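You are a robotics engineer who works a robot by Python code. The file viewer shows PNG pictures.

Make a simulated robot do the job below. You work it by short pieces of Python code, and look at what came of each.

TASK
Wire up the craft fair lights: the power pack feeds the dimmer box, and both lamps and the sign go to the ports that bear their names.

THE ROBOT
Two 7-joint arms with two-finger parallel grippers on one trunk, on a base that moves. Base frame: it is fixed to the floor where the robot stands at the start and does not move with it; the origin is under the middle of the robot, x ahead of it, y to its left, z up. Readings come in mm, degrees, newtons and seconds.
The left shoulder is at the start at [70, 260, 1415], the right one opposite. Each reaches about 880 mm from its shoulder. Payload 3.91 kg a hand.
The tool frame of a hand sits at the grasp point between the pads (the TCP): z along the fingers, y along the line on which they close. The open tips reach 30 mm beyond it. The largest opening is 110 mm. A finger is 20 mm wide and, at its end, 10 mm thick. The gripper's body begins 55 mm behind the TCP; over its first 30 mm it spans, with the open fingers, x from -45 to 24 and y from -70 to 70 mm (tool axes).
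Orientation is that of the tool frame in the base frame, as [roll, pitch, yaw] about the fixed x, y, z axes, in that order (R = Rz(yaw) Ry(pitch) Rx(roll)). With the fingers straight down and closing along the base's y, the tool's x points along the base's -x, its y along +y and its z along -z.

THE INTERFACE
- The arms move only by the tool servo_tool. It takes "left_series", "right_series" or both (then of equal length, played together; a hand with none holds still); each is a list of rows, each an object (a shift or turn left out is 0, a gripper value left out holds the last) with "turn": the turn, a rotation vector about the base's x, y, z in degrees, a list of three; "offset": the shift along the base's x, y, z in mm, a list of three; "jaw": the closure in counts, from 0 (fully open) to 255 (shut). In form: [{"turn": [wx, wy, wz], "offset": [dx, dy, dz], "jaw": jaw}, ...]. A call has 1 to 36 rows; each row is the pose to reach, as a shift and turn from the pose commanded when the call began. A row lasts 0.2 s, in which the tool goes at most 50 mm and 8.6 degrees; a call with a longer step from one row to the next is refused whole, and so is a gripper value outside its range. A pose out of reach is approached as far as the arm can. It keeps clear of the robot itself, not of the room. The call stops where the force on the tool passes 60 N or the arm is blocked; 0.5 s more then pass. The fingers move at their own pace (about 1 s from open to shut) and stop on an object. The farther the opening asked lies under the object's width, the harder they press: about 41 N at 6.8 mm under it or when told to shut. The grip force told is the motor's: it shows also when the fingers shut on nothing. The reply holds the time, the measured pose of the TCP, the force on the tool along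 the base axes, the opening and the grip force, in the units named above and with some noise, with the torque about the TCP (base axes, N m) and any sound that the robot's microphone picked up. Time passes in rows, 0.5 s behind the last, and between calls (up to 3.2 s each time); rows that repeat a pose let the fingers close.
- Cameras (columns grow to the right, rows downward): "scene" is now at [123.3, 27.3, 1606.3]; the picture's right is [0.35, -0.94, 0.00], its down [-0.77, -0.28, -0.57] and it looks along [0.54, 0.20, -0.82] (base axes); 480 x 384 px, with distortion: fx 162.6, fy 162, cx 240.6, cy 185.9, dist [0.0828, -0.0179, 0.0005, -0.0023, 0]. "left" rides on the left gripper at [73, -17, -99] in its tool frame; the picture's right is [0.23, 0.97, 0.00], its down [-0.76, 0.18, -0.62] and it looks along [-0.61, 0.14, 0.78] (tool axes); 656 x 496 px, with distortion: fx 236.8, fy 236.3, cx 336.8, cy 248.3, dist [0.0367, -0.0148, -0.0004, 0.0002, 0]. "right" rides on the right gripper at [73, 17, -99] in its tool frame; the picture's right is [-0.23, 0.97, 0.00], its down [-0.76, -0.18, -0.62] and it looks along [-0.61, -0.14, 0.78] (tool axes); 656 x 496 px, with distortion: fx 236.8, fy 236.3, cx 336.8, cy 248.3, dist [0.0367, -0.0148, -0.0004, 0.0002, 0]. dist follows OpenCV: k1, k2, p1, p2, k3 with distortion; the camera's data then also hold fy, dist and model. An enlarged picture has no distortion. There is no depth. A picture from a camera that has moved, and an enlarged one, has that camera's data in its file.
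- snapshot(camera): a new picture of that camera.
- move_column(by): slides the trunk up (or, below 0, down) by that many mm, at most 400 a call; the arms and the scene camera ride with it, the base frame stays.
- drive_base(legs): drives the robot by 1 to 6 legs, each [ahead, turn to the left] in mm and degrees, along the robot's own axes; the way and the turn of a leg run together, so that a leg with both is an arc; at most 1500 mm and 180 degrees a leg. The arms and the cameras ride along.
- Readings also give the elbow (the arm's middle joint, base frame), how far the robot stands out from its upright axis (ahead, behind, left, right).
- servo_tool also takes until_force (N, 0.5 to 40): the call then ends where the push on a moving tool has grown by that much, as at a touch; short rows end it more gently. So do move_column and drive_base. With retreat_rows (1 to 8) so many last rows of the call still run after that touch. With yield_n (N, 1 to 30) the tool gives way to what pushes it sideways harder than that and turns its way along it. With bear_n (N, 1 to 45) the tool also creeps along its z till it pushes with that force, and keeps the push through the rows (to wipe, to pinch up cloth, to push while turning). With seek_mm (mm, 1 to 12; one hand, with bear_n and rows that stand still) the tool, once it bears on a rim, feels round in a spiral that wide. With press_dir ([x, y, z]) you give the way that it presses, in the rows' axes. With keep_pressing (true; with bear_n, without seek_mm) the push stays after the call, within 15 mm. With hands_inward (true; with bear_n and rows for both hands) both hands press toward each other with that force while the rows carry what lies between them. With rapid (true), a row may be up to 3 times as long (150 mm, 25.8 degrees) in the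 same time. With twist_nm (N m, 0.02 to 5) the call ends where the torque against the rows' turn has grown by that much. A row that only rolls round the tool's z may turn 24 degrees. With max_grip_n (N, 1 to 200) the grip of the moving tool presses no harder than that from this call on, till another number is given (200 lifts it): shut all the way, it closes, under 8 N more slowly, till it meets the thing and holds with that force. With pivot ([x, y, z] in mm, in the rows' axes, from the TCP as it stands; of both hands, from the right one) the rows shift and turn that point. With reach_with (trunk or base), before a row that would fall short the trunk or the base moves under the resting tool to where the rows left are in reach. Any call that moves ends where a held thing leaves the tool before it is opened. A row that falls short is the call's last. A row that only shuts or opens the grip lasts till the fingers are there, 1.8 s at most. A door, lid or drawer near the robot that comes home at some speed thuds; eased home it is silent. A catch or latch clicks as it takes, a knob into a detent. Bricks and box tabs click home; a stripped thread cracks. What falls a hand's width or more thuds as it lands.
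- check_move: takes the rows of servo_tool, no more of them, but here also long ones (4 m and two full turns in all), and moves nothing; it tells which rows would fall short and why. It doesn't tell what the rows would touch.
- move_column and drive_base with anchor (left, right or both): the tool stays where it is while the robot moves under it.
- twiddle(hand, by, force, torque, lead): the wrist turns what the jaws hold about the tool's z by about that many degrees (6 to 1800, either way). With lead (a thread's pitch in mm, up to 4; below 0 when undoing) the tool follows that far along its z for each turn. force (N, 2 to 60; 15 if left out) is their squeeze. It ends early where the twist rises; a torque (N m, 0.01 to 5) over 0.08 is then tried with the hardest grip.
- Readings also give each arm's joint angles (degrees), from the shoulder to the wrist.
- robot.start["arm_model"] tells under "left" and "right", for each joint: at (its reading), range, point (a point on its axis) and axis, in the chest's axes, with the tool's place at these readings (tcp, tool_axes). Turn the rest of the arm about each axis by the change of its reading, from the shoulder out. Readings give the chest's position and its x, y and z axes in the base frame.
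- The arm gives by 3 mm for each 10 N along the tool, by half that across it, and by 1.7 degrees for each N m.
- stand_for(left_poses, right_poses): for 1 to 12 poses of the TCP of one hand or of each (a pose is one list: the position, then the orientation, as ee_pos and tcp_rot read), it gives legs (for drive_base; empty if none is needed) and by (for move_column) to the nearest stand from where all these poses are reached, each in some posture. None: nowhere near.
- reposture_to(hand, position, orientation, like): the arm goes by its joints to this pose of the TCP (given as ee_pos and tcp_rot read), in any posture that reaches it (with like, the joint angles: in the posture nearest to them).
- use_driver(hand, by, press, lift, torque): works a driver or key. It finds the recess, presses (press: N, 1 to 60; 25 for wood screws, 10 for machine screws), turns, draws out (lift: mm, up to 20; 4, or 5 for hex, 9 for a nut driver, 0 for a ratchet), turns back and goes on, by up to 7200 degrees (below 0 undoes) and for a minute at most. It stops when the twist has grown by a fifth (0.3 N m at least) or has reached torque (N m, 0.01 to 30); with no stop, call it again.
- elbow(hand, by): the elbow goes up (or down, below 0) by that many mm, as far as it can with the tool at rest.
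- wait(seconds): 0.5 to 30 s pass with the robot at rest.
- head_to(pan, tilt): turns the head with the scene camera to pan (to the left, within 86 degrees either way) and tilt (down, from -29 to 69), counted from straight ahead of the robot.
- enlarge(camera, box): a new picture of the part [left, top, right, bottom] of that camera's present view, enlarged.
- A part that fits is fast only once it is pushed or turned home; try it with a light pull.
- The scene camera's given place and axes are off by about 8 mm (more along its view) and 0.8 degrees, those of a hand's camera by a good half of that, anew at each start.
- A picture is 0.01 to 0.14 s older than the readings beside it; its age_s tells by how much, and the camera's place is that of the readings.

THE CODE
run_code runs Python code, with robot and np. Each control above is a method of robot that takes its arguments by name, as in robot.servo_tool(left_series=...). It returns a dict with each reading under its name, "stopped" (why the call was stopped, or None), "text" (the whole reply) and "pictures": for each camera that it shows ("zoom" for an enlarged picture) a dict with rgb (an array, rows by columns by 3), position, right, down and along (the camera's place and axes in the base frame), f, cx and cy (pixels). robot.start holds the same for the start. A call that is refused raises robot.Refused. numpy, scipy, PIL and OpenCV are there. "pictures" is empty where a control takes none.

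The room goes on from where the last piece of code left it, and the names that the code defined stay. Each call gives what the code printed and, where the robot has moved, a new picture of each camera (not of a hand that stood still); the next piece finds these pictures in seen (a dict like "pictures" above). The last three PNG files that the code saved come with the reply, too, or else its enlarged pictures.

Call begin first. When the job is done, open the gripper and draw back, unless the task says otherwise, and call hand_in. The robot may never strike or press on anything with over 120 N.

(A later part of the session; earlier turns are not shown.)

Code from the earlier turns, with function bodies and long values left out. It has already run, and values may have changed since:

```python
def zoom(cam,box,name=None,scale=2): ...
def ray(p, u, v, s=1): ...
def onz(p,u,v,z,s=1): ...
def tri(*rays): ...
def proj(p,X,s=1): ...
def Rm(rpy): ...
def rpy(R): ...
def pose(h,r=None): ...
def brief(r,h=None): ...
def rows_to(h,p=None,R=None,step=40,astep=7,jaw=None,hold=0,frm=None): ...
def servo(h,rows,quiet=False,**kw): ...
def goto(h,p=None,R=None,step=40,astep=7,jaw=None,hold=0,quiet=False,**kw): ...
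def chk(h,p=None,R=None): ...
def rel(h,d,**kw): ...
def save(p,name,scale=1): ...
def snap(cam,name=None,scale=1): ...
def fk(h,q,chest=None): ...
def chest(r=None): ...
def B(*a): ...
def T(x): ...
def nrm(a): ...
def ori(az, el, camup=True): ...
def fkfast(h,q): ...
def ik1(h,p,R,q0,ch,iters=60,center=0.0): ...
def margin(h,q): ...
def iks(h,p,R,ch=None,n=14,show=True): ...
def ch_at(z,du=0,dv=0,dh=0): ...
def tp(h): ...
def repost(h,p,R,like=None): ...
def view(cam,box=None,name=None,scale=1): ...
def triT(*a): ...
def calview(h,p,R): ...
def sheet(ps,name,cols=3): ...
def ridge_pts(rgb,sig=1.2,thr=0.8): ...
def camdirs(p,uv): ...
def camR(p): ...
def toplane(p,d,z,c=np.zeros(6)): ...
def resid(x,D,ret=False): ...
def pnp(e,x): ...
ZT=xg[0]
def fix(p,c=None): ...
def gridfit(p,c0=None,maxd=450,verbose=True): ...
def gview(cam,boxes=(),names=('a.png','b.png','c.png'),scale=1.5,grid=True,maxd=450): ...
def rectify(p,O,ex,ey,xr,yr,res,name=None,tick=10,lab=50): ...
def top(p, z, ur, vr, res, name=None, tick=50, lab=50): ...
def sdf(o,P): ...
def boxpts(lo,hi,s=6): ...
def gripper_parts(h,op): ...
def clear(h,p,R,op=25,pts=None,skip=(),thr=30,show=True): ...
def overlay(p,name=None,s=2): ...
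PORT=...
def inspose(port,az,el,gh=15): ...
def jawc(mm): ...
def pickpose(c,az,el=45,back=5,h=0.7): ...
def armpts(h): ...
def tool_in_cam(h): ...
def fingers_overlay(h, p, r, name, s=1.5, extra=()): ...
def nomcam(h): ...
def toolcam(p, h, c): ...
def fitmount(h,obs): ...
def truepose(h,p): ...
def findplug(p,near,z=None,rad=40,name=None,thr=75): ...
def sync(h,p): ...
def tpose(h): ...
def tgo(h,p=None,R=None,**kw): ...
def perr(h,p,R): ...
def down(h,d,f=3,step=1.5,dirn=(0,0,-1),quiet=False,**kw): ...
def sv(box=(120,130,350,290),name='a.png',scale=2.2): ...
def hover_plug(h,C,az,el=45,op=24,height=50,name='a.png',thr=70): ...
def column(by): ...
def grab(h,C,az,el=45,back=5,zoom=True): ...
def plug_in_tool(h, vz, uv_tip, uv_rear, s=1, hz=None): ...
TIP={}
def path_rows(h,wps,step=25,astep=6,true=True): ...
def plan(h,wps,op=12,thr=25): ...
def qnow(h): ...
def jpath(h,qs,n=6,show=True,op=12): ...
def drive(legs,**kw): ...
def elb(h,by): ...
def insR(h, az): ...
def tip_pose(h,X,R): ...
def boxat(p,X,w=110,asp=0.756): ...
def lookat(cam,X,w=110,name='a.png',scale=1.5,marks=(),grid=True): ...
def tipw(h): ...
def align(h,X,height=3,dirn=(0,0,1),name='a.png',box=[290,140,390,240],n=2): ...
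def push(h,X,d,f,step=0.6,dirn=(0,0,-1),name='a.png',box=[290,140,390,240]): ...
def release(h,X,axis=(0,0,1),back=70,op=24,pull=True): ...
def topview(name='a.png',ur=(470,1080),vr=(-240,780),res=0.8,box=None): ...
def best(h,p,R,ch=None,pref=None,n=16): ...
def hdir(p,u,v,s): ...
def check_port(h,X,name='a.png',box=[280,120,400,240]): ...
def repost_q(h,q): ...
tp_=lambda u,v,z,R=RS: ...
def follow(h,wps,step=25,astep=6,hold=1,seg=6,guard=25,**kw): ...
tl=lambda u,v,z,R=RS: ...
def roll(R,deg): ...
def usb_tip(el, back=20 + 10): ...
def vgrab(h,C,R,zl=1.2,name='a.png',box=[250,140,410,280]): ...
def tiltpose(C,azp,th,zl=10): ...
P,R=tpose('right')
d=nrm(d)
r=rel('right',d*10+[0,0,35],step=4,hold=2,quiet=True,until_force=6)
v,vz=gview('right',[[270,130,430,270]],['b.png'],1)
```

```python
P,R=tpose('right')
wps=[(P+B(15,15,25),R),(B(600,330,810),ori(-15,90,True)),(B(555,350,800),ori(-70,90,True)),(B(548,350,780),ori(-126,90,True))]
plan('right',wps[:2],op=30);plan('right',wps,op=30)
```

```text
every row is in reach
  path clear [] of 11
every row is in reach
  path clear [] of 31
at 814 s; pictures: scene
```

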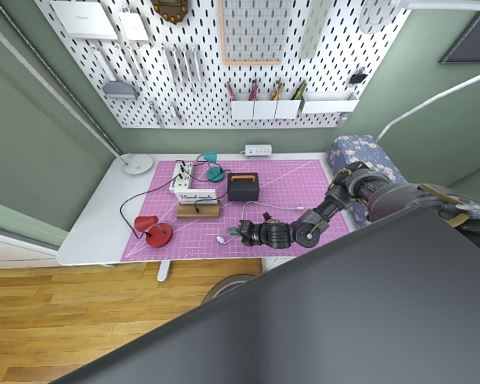

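```python
ok=follow('right',wps,hold=2)
r=servo('right',[{'jaw':jawc(30)},{}],quiet=True)
v,vz=gview('right',[[260,130,420,260]],['a.png'],1);sync('right',v)
top(vz,ZT+10.5,(510,590),(310,390),0.12,'b.png',tick=10,lab=10)
```

```text
right [582. 301. 788.] err 1.5 0.0 F [-0.3, 0.5, 0.4] op 14.7 j [50, 40, -123, 127, 37, -44, -49] elb [ 663.  -90. 1000.] cz 1205.1
right [601. 330. 811.] err 1.2 0.3 F [0.7, -0.4, 0.2] op 14.7 j [91, 4, -122, 113, -59, -11, 52] elb [ 727.  175. 1201.] cz 1208.3
right [557. 350. 800.] err 1.9 0.2 F [0.4, 0.0, 0.0] op 14.7 j [86, -1, -118, 113, -65, -15, 113] elb [ 710.  203. 1160.] cz 1206.6
right [545. 348. 780.] err 3.3 0.3 F [0.4, -0.5, 0.2] op 14.7 j [79, 0, -114, 111, -70, -18, 168] elb [ 708.  198. 1126.] cz 1206.8
gridfit right [ 2.59  1.36  0.82  0.14 -0.03  0.13] n 1022 859 med 0.16
at 824 s; pictures: scene, right, a.png, b.png
```

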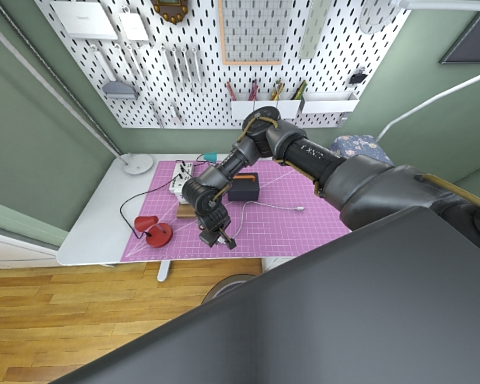

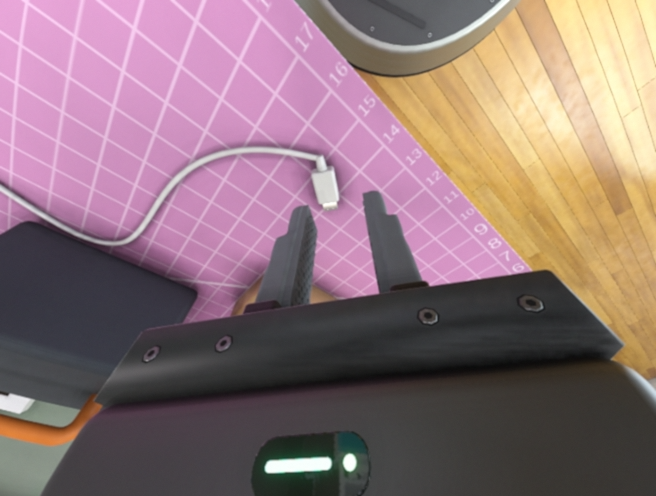

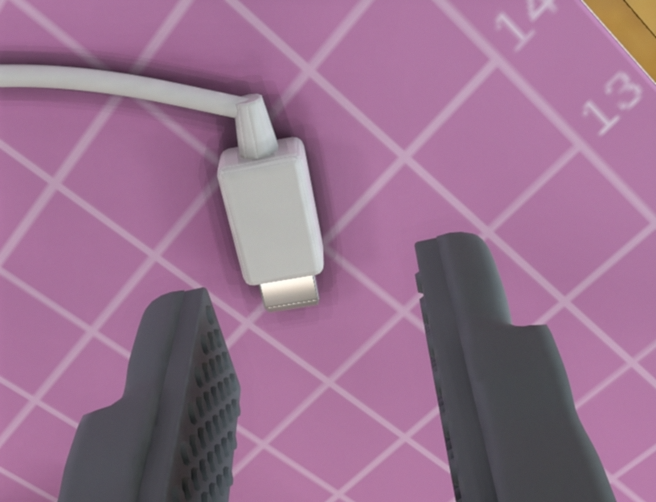

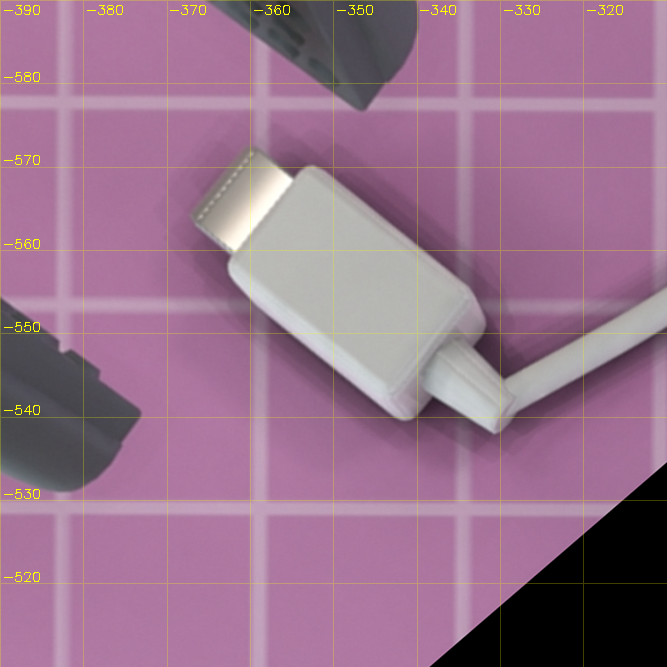

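```python
azB=52.6;aB=B(np.cos(np.radians(azB)),np.sin(np.radians(azB)),0)
CB=B(556.4,348.2,ZT+5.5);RB=ori(azB-180,90,True)
v,vz=vgrab('right',CB-2.5*aB,RB,zl=1.0,box=[280,150,400,260])
print(T(tpose('right')[0]))
```

```text
gridfit right [ 2.18  0.5   0.28  0.22 -0.17  0.19] n 966 791 med 0.16
  err(table frame) [-0.  -0.6  0.3] [-0.1 -0.  -0. ]
stopped [-1.0, -0.6, 0.1]
  err(table frame) [-0.2  0.3 -0.9] [-0.2  0.1 -0. ]
right pos [487.3, 436.6, 722.1] rot [-179.9, 0.2, -117.4] F [0.1, -0.2, -0.5] T [0.0, 0.01, -0.02] open 16.0 gf 41.3
    j [73.8, 0.5, -118.3, 103.0, -65.6, -22.2, 160.4] elb [655.7, 308.5, 1086.3]
    ["right joints allow a turn about the tool's z of: [10.0, -340.0]"]
gridfit right [ 1.22  1.16  0.55  0.11 -0.05  0.08] n 902 688 med 0.16
[555.1  346.27 724.04]
at 830 s; pictures: scene, right, a.png
```

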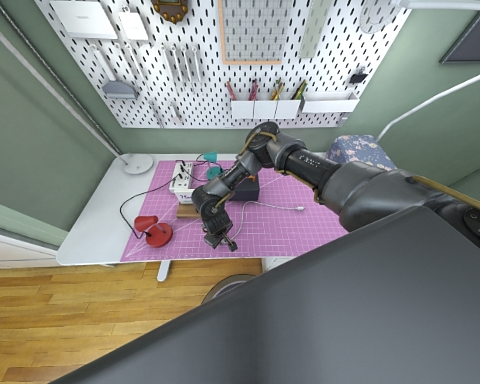

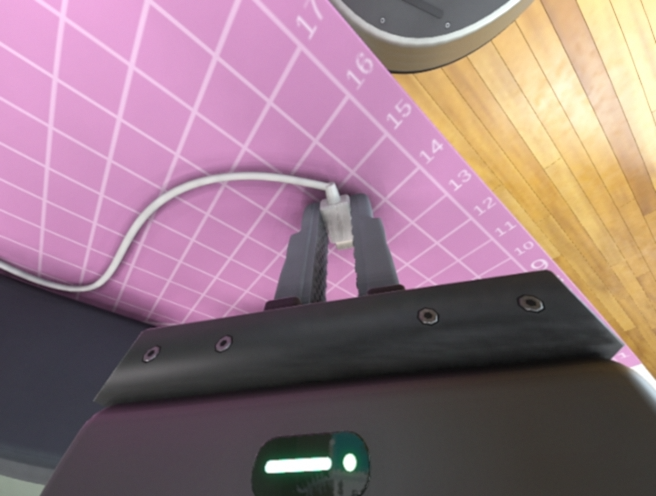

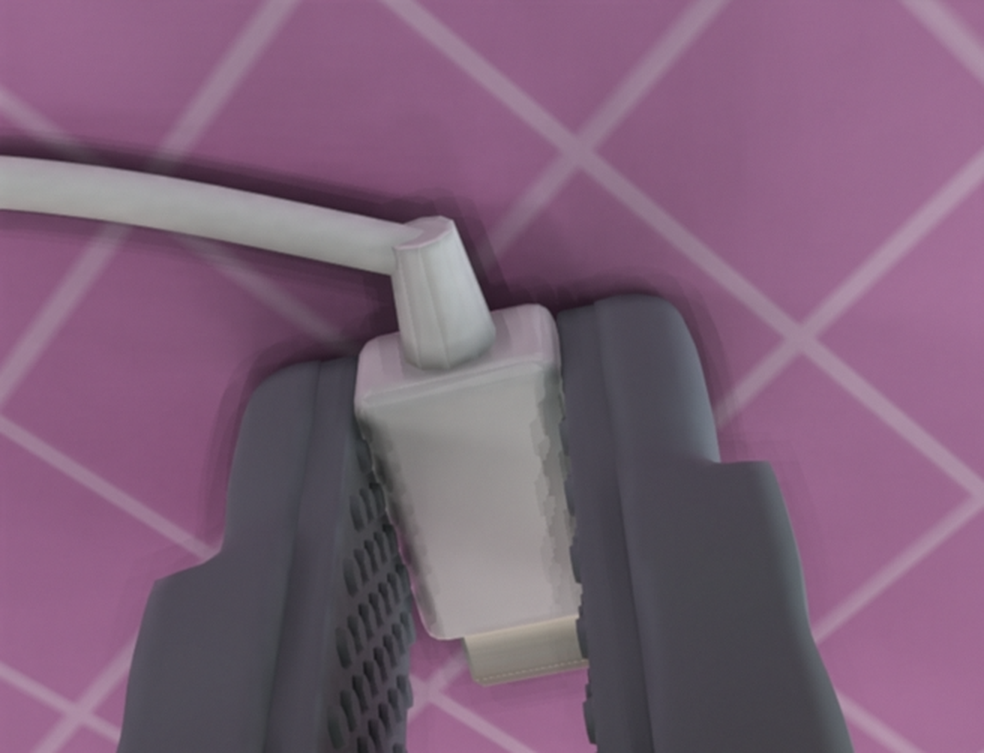

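```python
P,R=truepose('right',vz);zG=vz
tool=lambda uv,h:R.T@(onz(vz,*uv,ZT+h,1.5)-P)
for n,uv,h in [('blade tip L',(483,686),6.1),('blade tip right end',(586,665),6.1),('blade shoulder L',(473,680),7.6),('blade base L',(464,637),7.6),('body front L',(437,638),10.7),('rear top L',(363,408),10.7),('rear top R',(553,365),10.7),('relief end',(425,232),5.5),('rear bottom R',(545,306),0.3),('rear bottom L',(368,340),0.3)]:
    print(n,tool(uv,h).round(2))
print(T(P), T(R[:,2]))
```

```text
blade tip L [-25.01  -5.77  25.09]
blade tip right end [-24.74   4.41  25.08]
blade shoulder L [-22.86  -6.27  23.59]
blade base L [-17.63  -5.91  23.59]
body front L [-14.85  -7.77  20.49]
rear top L [ 9.6  -7.93 20.49]
rear top R [ 9.88  7.95 20.48]
relief end [20.95  0.06 25.68]
rear bottom R [ 9.96  7.72 30.88]
rear bottom L [10.33 -7.81 30.88]
[555.1  346.27 724.04] [ 0. -0. -1.]
at 830 s; pictures: none, as the robot has not moved
```

```python
TIP['right']=(np.array([-25,0,25.7]),np.array([-1,0,0.]))
wps=[(B(560,340,770),ori(-110,90,True)),(B(600,250,860),ori(-60,90,True)),(B(720,120,950),ori(-15,90,True)),(B(880,70,920),ori(0,90,True))]
plan('right',wps,op=16)
```

```text
every row is in reach
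  path clear [((16.5, 0), ('finger', 'table'))] of 30
at 830 s; pictures: scene
```

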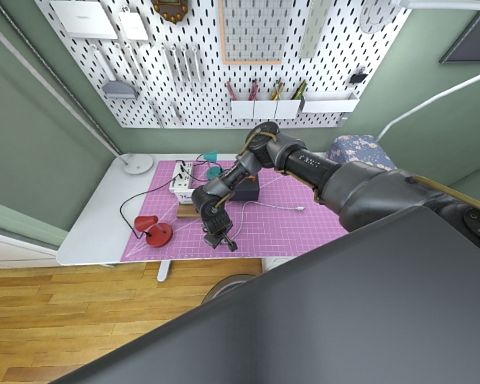

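```python
r=rel('right',[0,0,15],step=5,quiet=True)
ok=follow('right',wps[:3],step=18,astep=6)
z=view('scene',[190,140,340,260],'a.png',2)
```

```text
right [560. 341. 770.] err 1.3 0.1 F [-0.2, -0.5, -0.4] op 15.8 j [80, 2, -116, 110, -68, -19, 149] elb [ 714.  187. 1122.] cz 1204.2
right [603. 250. 860.] err 2.5 0.5 F [-0.3, -0.2, 0.6] op 15.8 j [94, 17, -117, 130, -67, -14, 101] elb [ 752.   90. 1216.] cz 1204.0
right [722. 118. 951.] err 2.5 0.2 F [0.0, 0.3, 0.4] op 15.8 j [111, 47, -118, 127, -71, 4, 24] elb [ 715. -108. 1287.] cz 1203.2
at 838 s; pictures: scene, right, a.png
```

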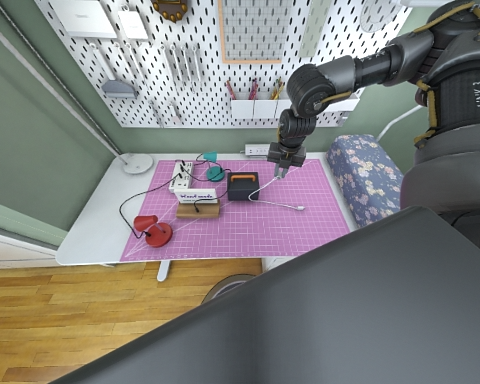

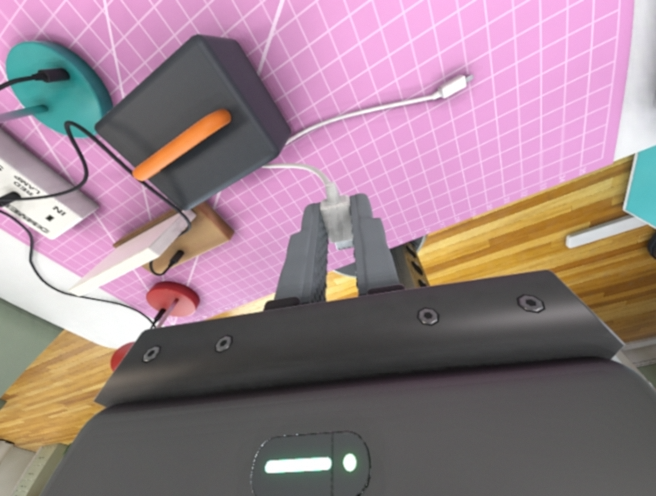

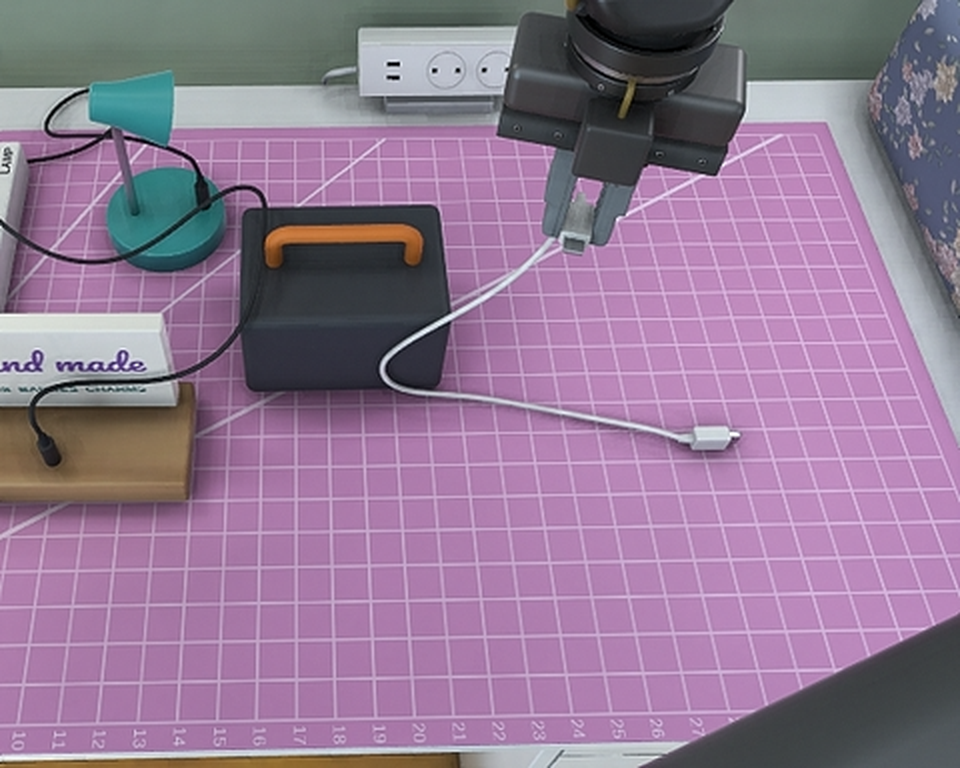

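```python
wps=[(B(760,-10,985),ori(0,90,True)),(B(880,20,940),ori(0,90,True))]
plan('right',wps+[(B(925,140,860),ori(0,90,True))],op=16)
```

```text
every row is in reach
  path clear [((-4.7, 21), ('cam', 'bins'))] of 21
at 838 s; pictures: scene
```

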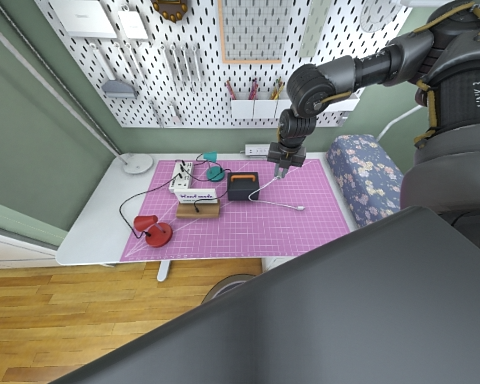

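```python
wps=[(B(760,-10,985),ori(0,90,True)),(B(870,20,930),ori(0,90,True))]
plan('right',wps+[(B(892,130,860),ori(0,90,True))],op=16,thr=40)
ok=follow('right',wps,step=18,astep=6)
z=view('scene',[190,140,340,260],'a.png',2)
```

```text
every row is in reach
  path clear [((28.3, 20), ('cam', 'bins'))] of 20
right [758. -10. 986.] err 1.9 0.2 F [-0.4, -0.6, 0.1] op 15.8 j [122, 65, -124, 121, -79, 9, -16] elb [ 648. -215. 1291.] cz 1205.5
right [868.  20. 927.] err 3.5 0.4 F [-0.9, -0.3, -0.4] op 15.8 j [109, 52, -126, 92, -68, 11, -30] elb [ 705. -136. 1271.] cz 1203.2
at 844 s; pictures: scene, right, a.png
```

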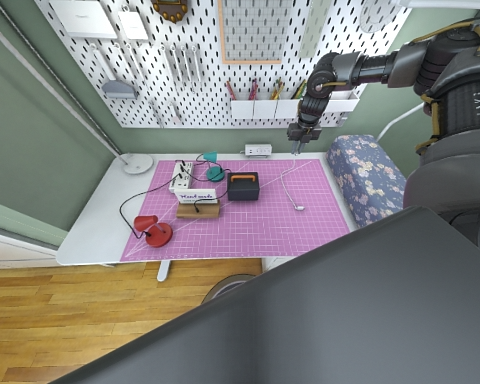

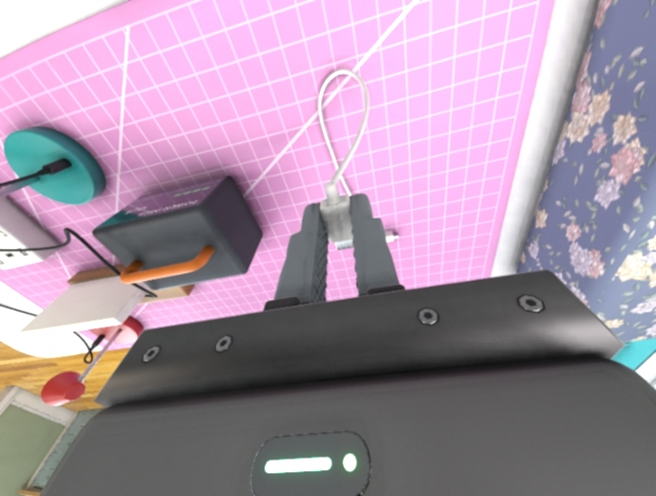

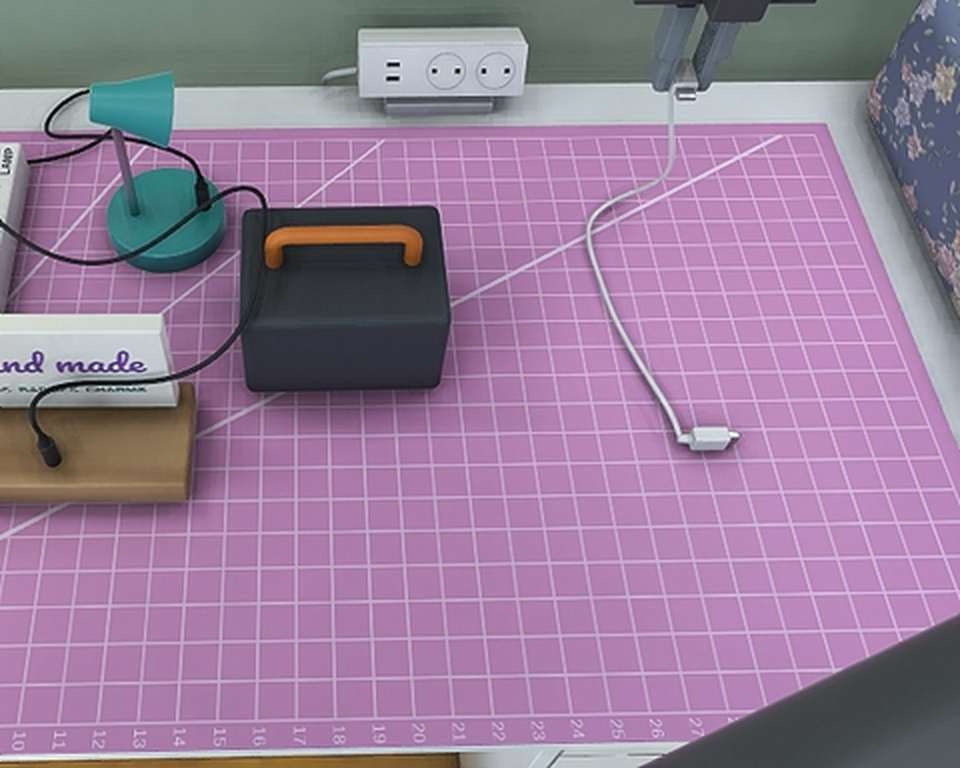

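```python
Rp=ori(1,90,True)
XP=B(*PORT['pack'])
tr=lambda u,v,z,R=Rp:(tip_pose('right',B(u,v,z),R),R)
wps=[(B(892,130,850),Rp),tr(872,200,760),tr(872,250,740)]
plan('right',wps+[tr(866,281.7,734.8),tr(843.6,281.7,734.8)],op=16,thr=40)
```

```text
every row is in reach
  path clear [((5.2, 18), ('finger', 'pack')), ((15.3, 18), ('box', 'handle')), ((22.5, 18), ('palm', 'pack')), ((25.2, 9), ('cam', 'bins')), ((25.5, 16), ('box', 'pack')), ((31.0, 16), ('palm', 'tealshade'))] of 18
at 844 s; pictures: scene
```

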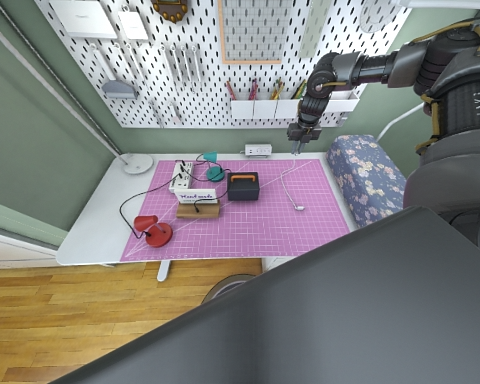

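```python
ok=follow('right',wps[:2],step=15,astep=6)
v,=gview('right');sync('right',v)
ok=ok and follow('right',wps[2:],step=10,hold=2)
v,vz=gview('right',[[220,140,420,300]],['a.png'],1.5);sync('right',v);zP1=vz
z=view('scene',[190,140,340,260],'b.png',2)
```

```text
right [889. 130. 851.] err 2.7 0.3 F [-0.9, 0.4, -0.1] op 15.8 j [96, 35, -125, 79, -60, 11, -24] elb [ 747.  -28. 1223.] cz 1204.3
right [897. 200. 786.] err 0.8 0.2 F [-0.2, -0.2, -0.6] op 15.8 j [87, 22, -124, 63, -56, 13, -25] elb [ 751.   55. 1167.] cz 1204.0
gridfit right [ 1.29 -0.49  1.01  0.1  -0.06 -0.06] n 1597 1738 med 0.14
right [899. 250. 763.] err 3.7 0.3 F [-0.4, 0.2, -0.5] op 15.8 j [83, 14, -125, 52, -56, 16, -24] elb [ 740.  109. 1142.] cz 1202.5
gridfit right [-0.34  0.43 -0.07  0.06 -0.09  0.01] n 1420 1490 med 0.16
at 851 s; pictures: scene, right, a.png, b.png
```

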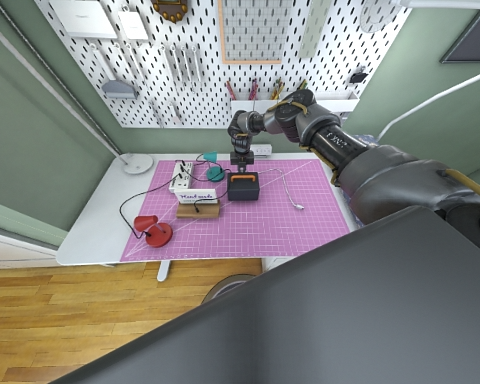

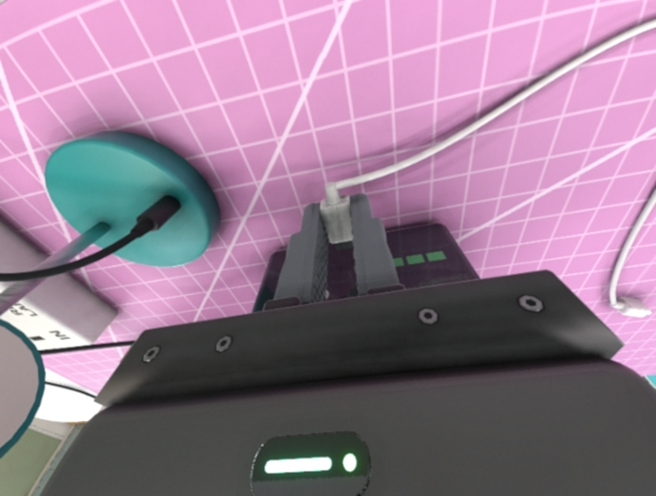

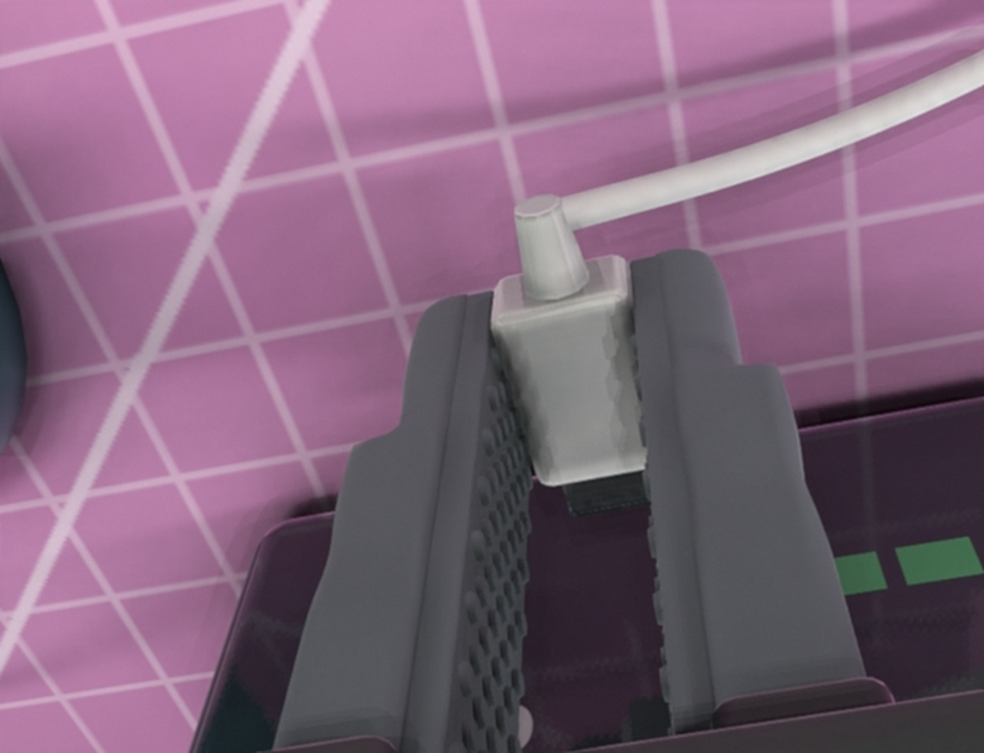

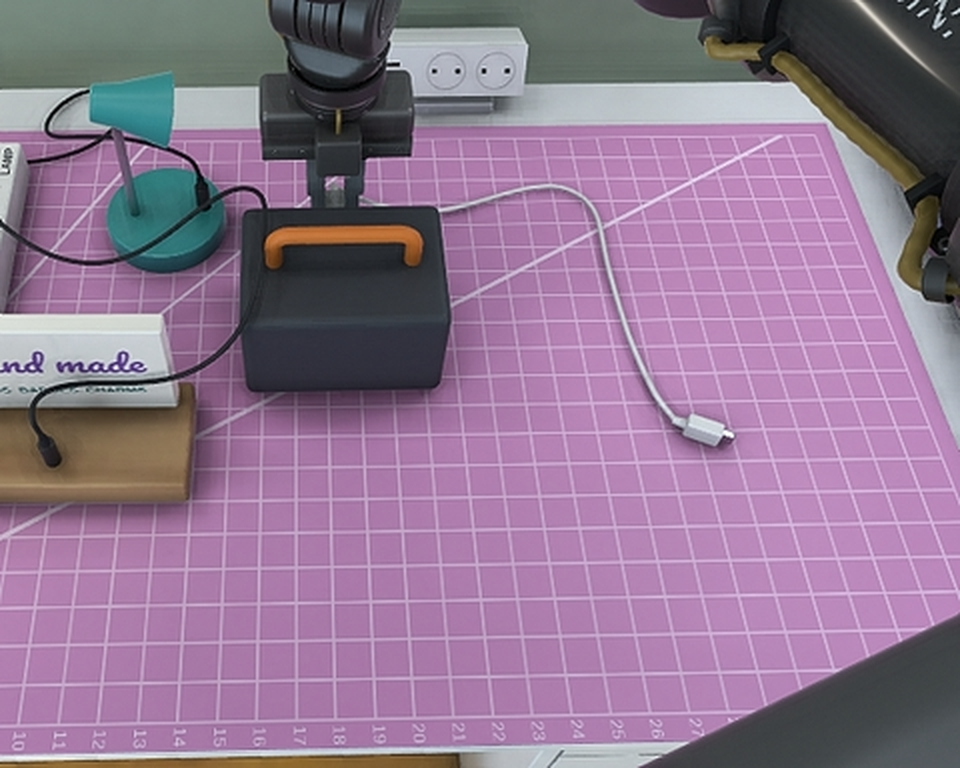

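```python
ok=follow('right',[tr(866.5,281.7,734.8)],step=6,hold=2,until_force=4)
vz=check_port('right',XP,box=[290,190,400,300]);zP2=vz
z=view('scene',[205,140,275,200],'b.png',2)
```

```text
right [891. 282. 763.] err 2.3 0.5 F [0.2, -0.2, -0.3] op 15.8 j [82, 9, -125, 47, -57, 18, -24] elb [ 733.  142. 1136.] cz 1202.5
gridfit right [ 0.34 -1.61  0.39  0.08 -0.08 -0.02] n 1292 1428 med 0.17
 tip-port [12.63  0.9   1.25] axis [-1.   -0.01  0.  ]
mark [538.6 482.1]
mark [506.9 397.7]
at 853 s; pictures: scene, right, a.png, b.png
```

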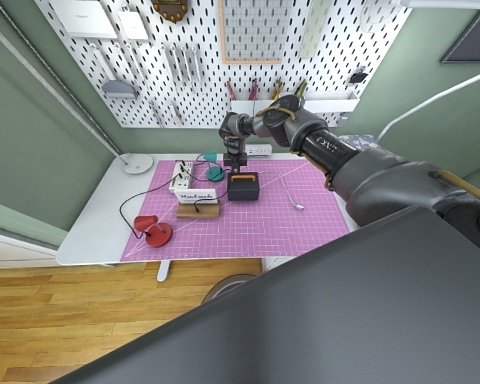

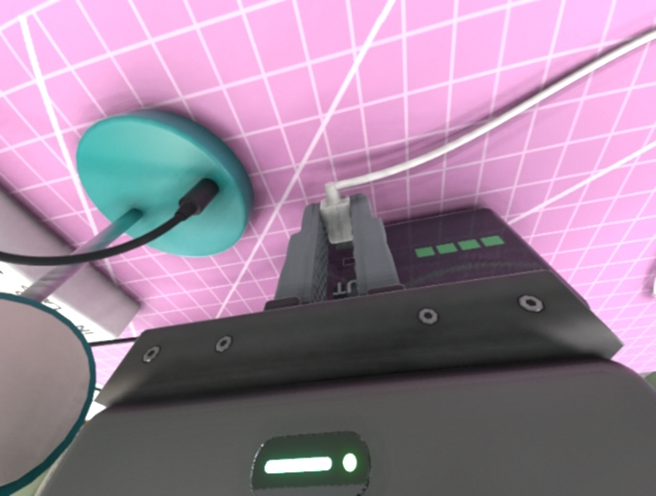

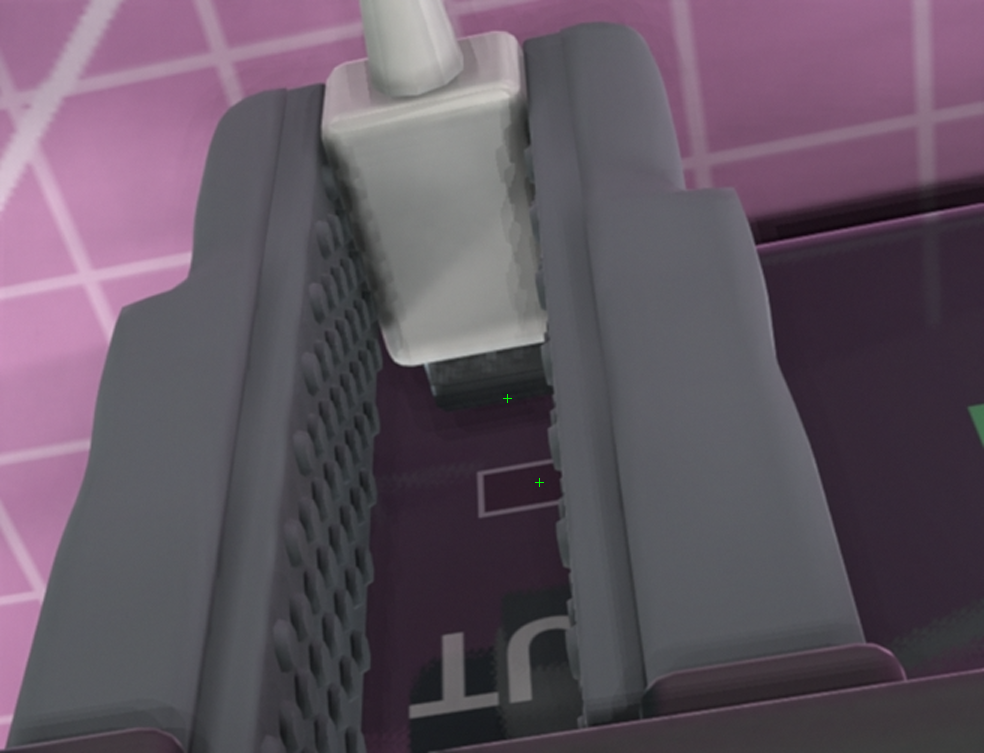

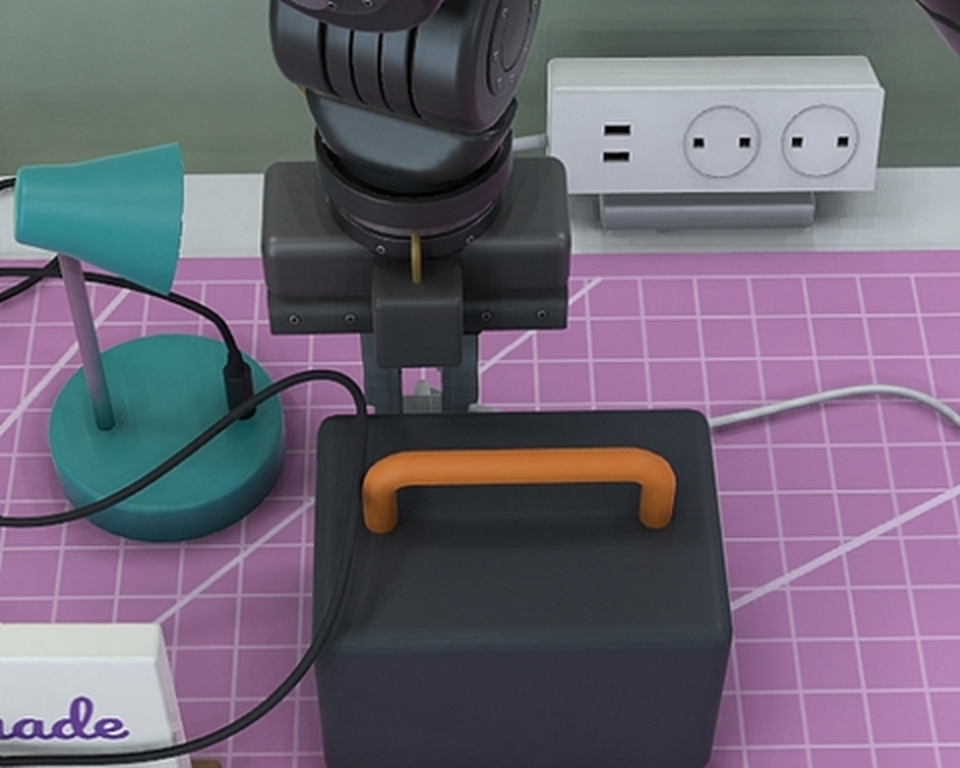

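```python
def onu(p,uv,u,s=1.5):
    o,d=ray(p,*uv,s);o=T(o);d=T(d);return o+d*(u-o[0])/d[0]
for uv in [(478,472),(480,517),(553,461),(560,504)]: print(onu(vz,uv,853.4).round(2))
v,vz2=gview('right',[[380,180,540,300]],['a.png'],1.5)
top(vz2,ZT+1,(820,880),(160,270),0.12,'b.png',tick=10,lab=10)
```

```text
[853.4  287.95 731.7 ]
[853.4  287.91 738.53]
[853.4  280.04 731.95]
[853.4  279.73 738.55]
gridfit right [ 0.34 -1.59  0.4   0.09 -0.07 -0.01] n 1292 1433 med 0.17
at 853 s; pictures: a.png, b.png
```

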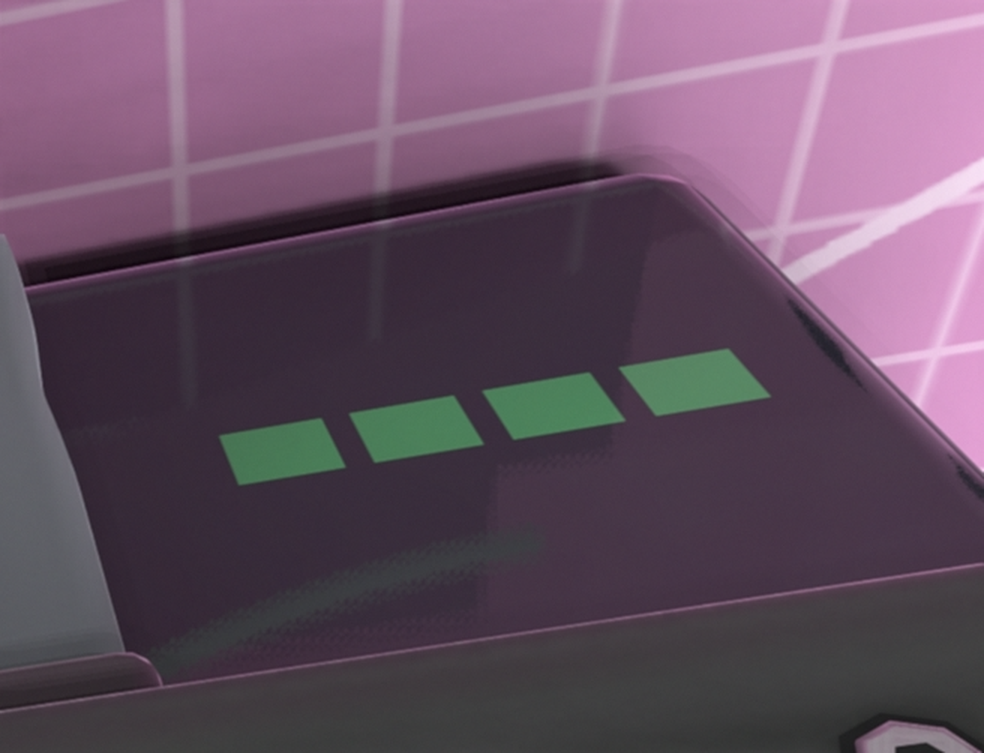

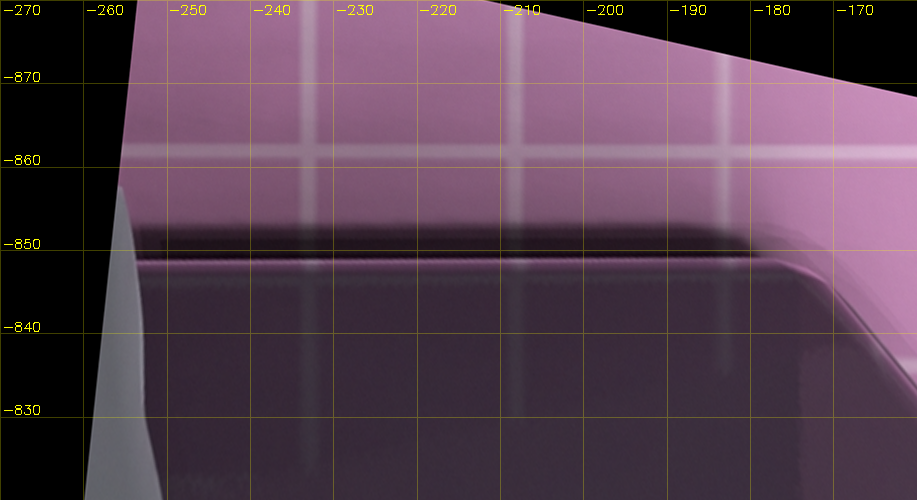

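```python
PORT['pack']=np.array([853.3,280.6,735.1]);XP=B(*PORT['pack']);nP=B(1,0,0)
Rp=ori(0.25,90,True)
r=tgo('right',tip_pose('right',XP+7*nP,Rp),Rp,step=3,hold=2,quiet=True)
v,=gview('right');sync('right',v)
vz=align('right',XP,2.5,dirn=nP,n=4,box=[305,215,385,285])
for uv in []: print(onu(vz,uv,853.3))
```

```text
gridfit right [-0.7  -0.37 -0.18 -0.01 -0.12 -0.12] n 1280 1436 med 0.16
gridfit right [-0.1   0.24 -0.12  0.04 -0.13 -0.06] n 1301 1429 med 0.17
 tip-port [ 1.99  0.49 -0.38] axis [-1.   -0.01  0.  ] [-0.2, -0.3, 0.0]
gridfit right [-0.26 -0.37 -0.52  0.11 -0.12 -0.02] n 1274 1424 med 0.16
 tip-port [2.16 0.58 0.53] axis [-1.   -0.01  0.  ] [-0.1, 0.6, -0.7]
gridfit right [-0.15 -0.19 -0.83  0.06 -0.   -0.04] n 1231 1423 med 0.15
 tip-port [ 2.32 -0.44  0.3 ] axis [-1.   -0.01  0.  ] [0.1, 0.3, -0.1]
mark [515.2 382.4]
mark [515.2 356. ]
at 856 s; pictures: scene, right, a.png
```

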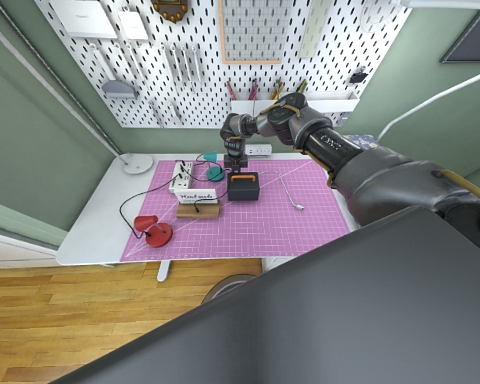

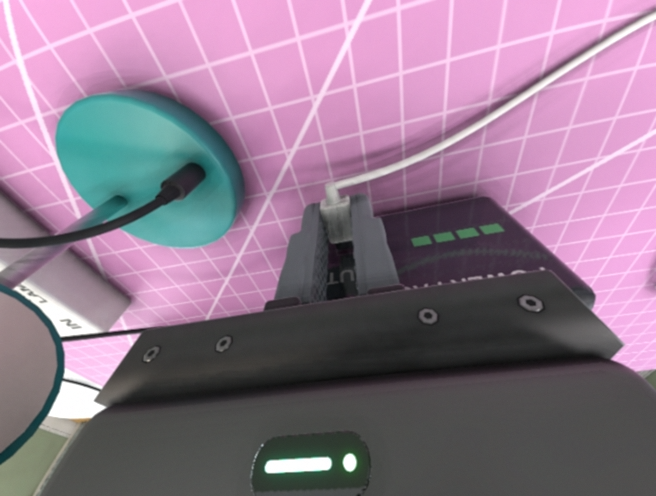

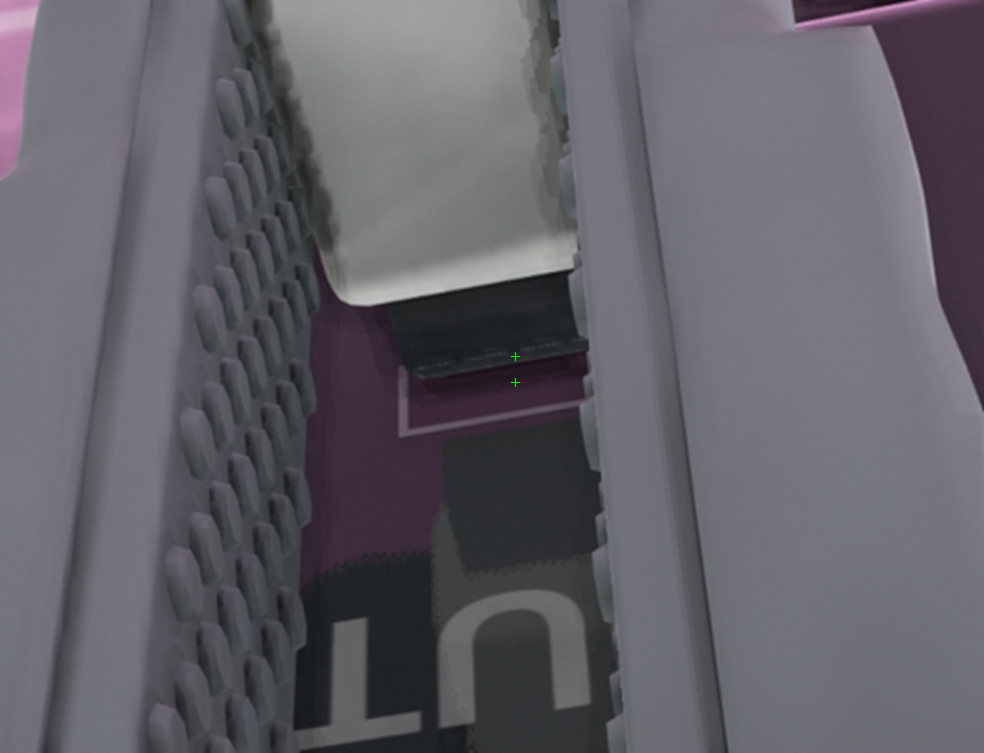

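```python
r=servo('right',[{'offset':B(0,0.4,-0.2).tolist()}]*2,quiet=True)
r=push('right',XP,13,6,dirn=-nP,name='a.png',box=[305,215,385,285])
```

```text
stopped F [-0.1  0.   0. ] op 15.8 []
gridfit right [-1.37 -0.18  0.77  0.09 -0.06 -0.03] n 1228 1392 med 0.16
 tip-port [-0.6   1.   -0.87] axis [-1.   -0.01  0.  ]
at 859 s; pictures: scene, right, a.png
```

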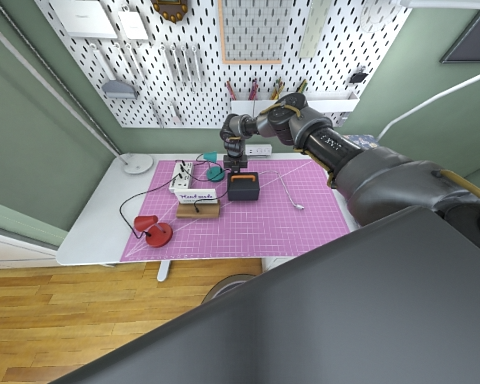

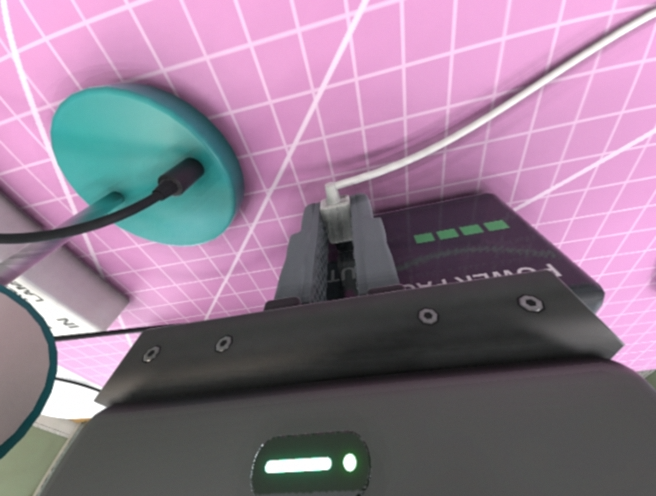

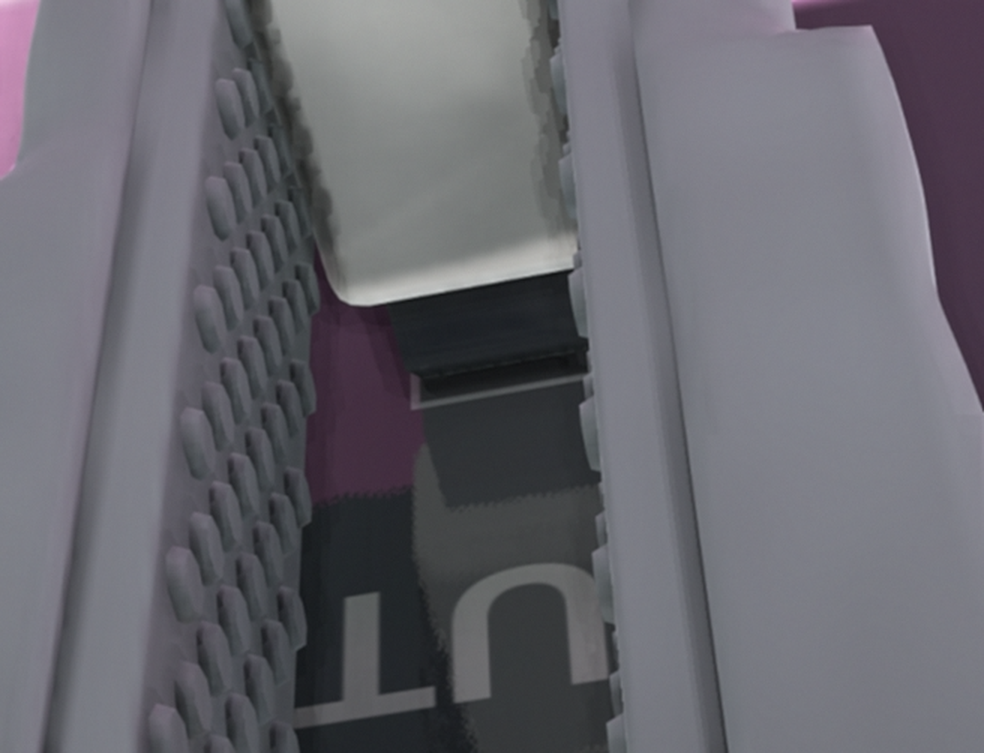

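```python
r=servo('right',[{'offset':B(0.8,-0.4,0.3).tolist()},{'offset':B(0.8,-0.9,0.6).tolist()},{'offset':B(0.8,-0.9,0.6).tolist()}],quiet=True)
v,vz=gview('right',[[305,215,385,285]],['a.png'],1.5);sync('right',v);print(T(tipw('right')[0]-XP))
r=push('right',XP,12,6,dirn=-nP,name='b.png',box=[305,215,385,285])
```

```text
gridfit right [-0.4   0.63  1.48  0.02 -0.12 -0.16] n 1259 1412 med 0.16
[ 0.29 -0.11  0.19]
stopped F [ 2.1  0.8 -0.8] op 15.8 []
gridfit right [ 0.89  0.11  0.44  0.08 -0.12 -0.03] n 1223 1375 med 0.16
 tip-port [-4.45 -0.18 -0.93] axis [-1.   -0.01 -0.01]
at 862 s; pictures: scene, right, a.png, b.png
```

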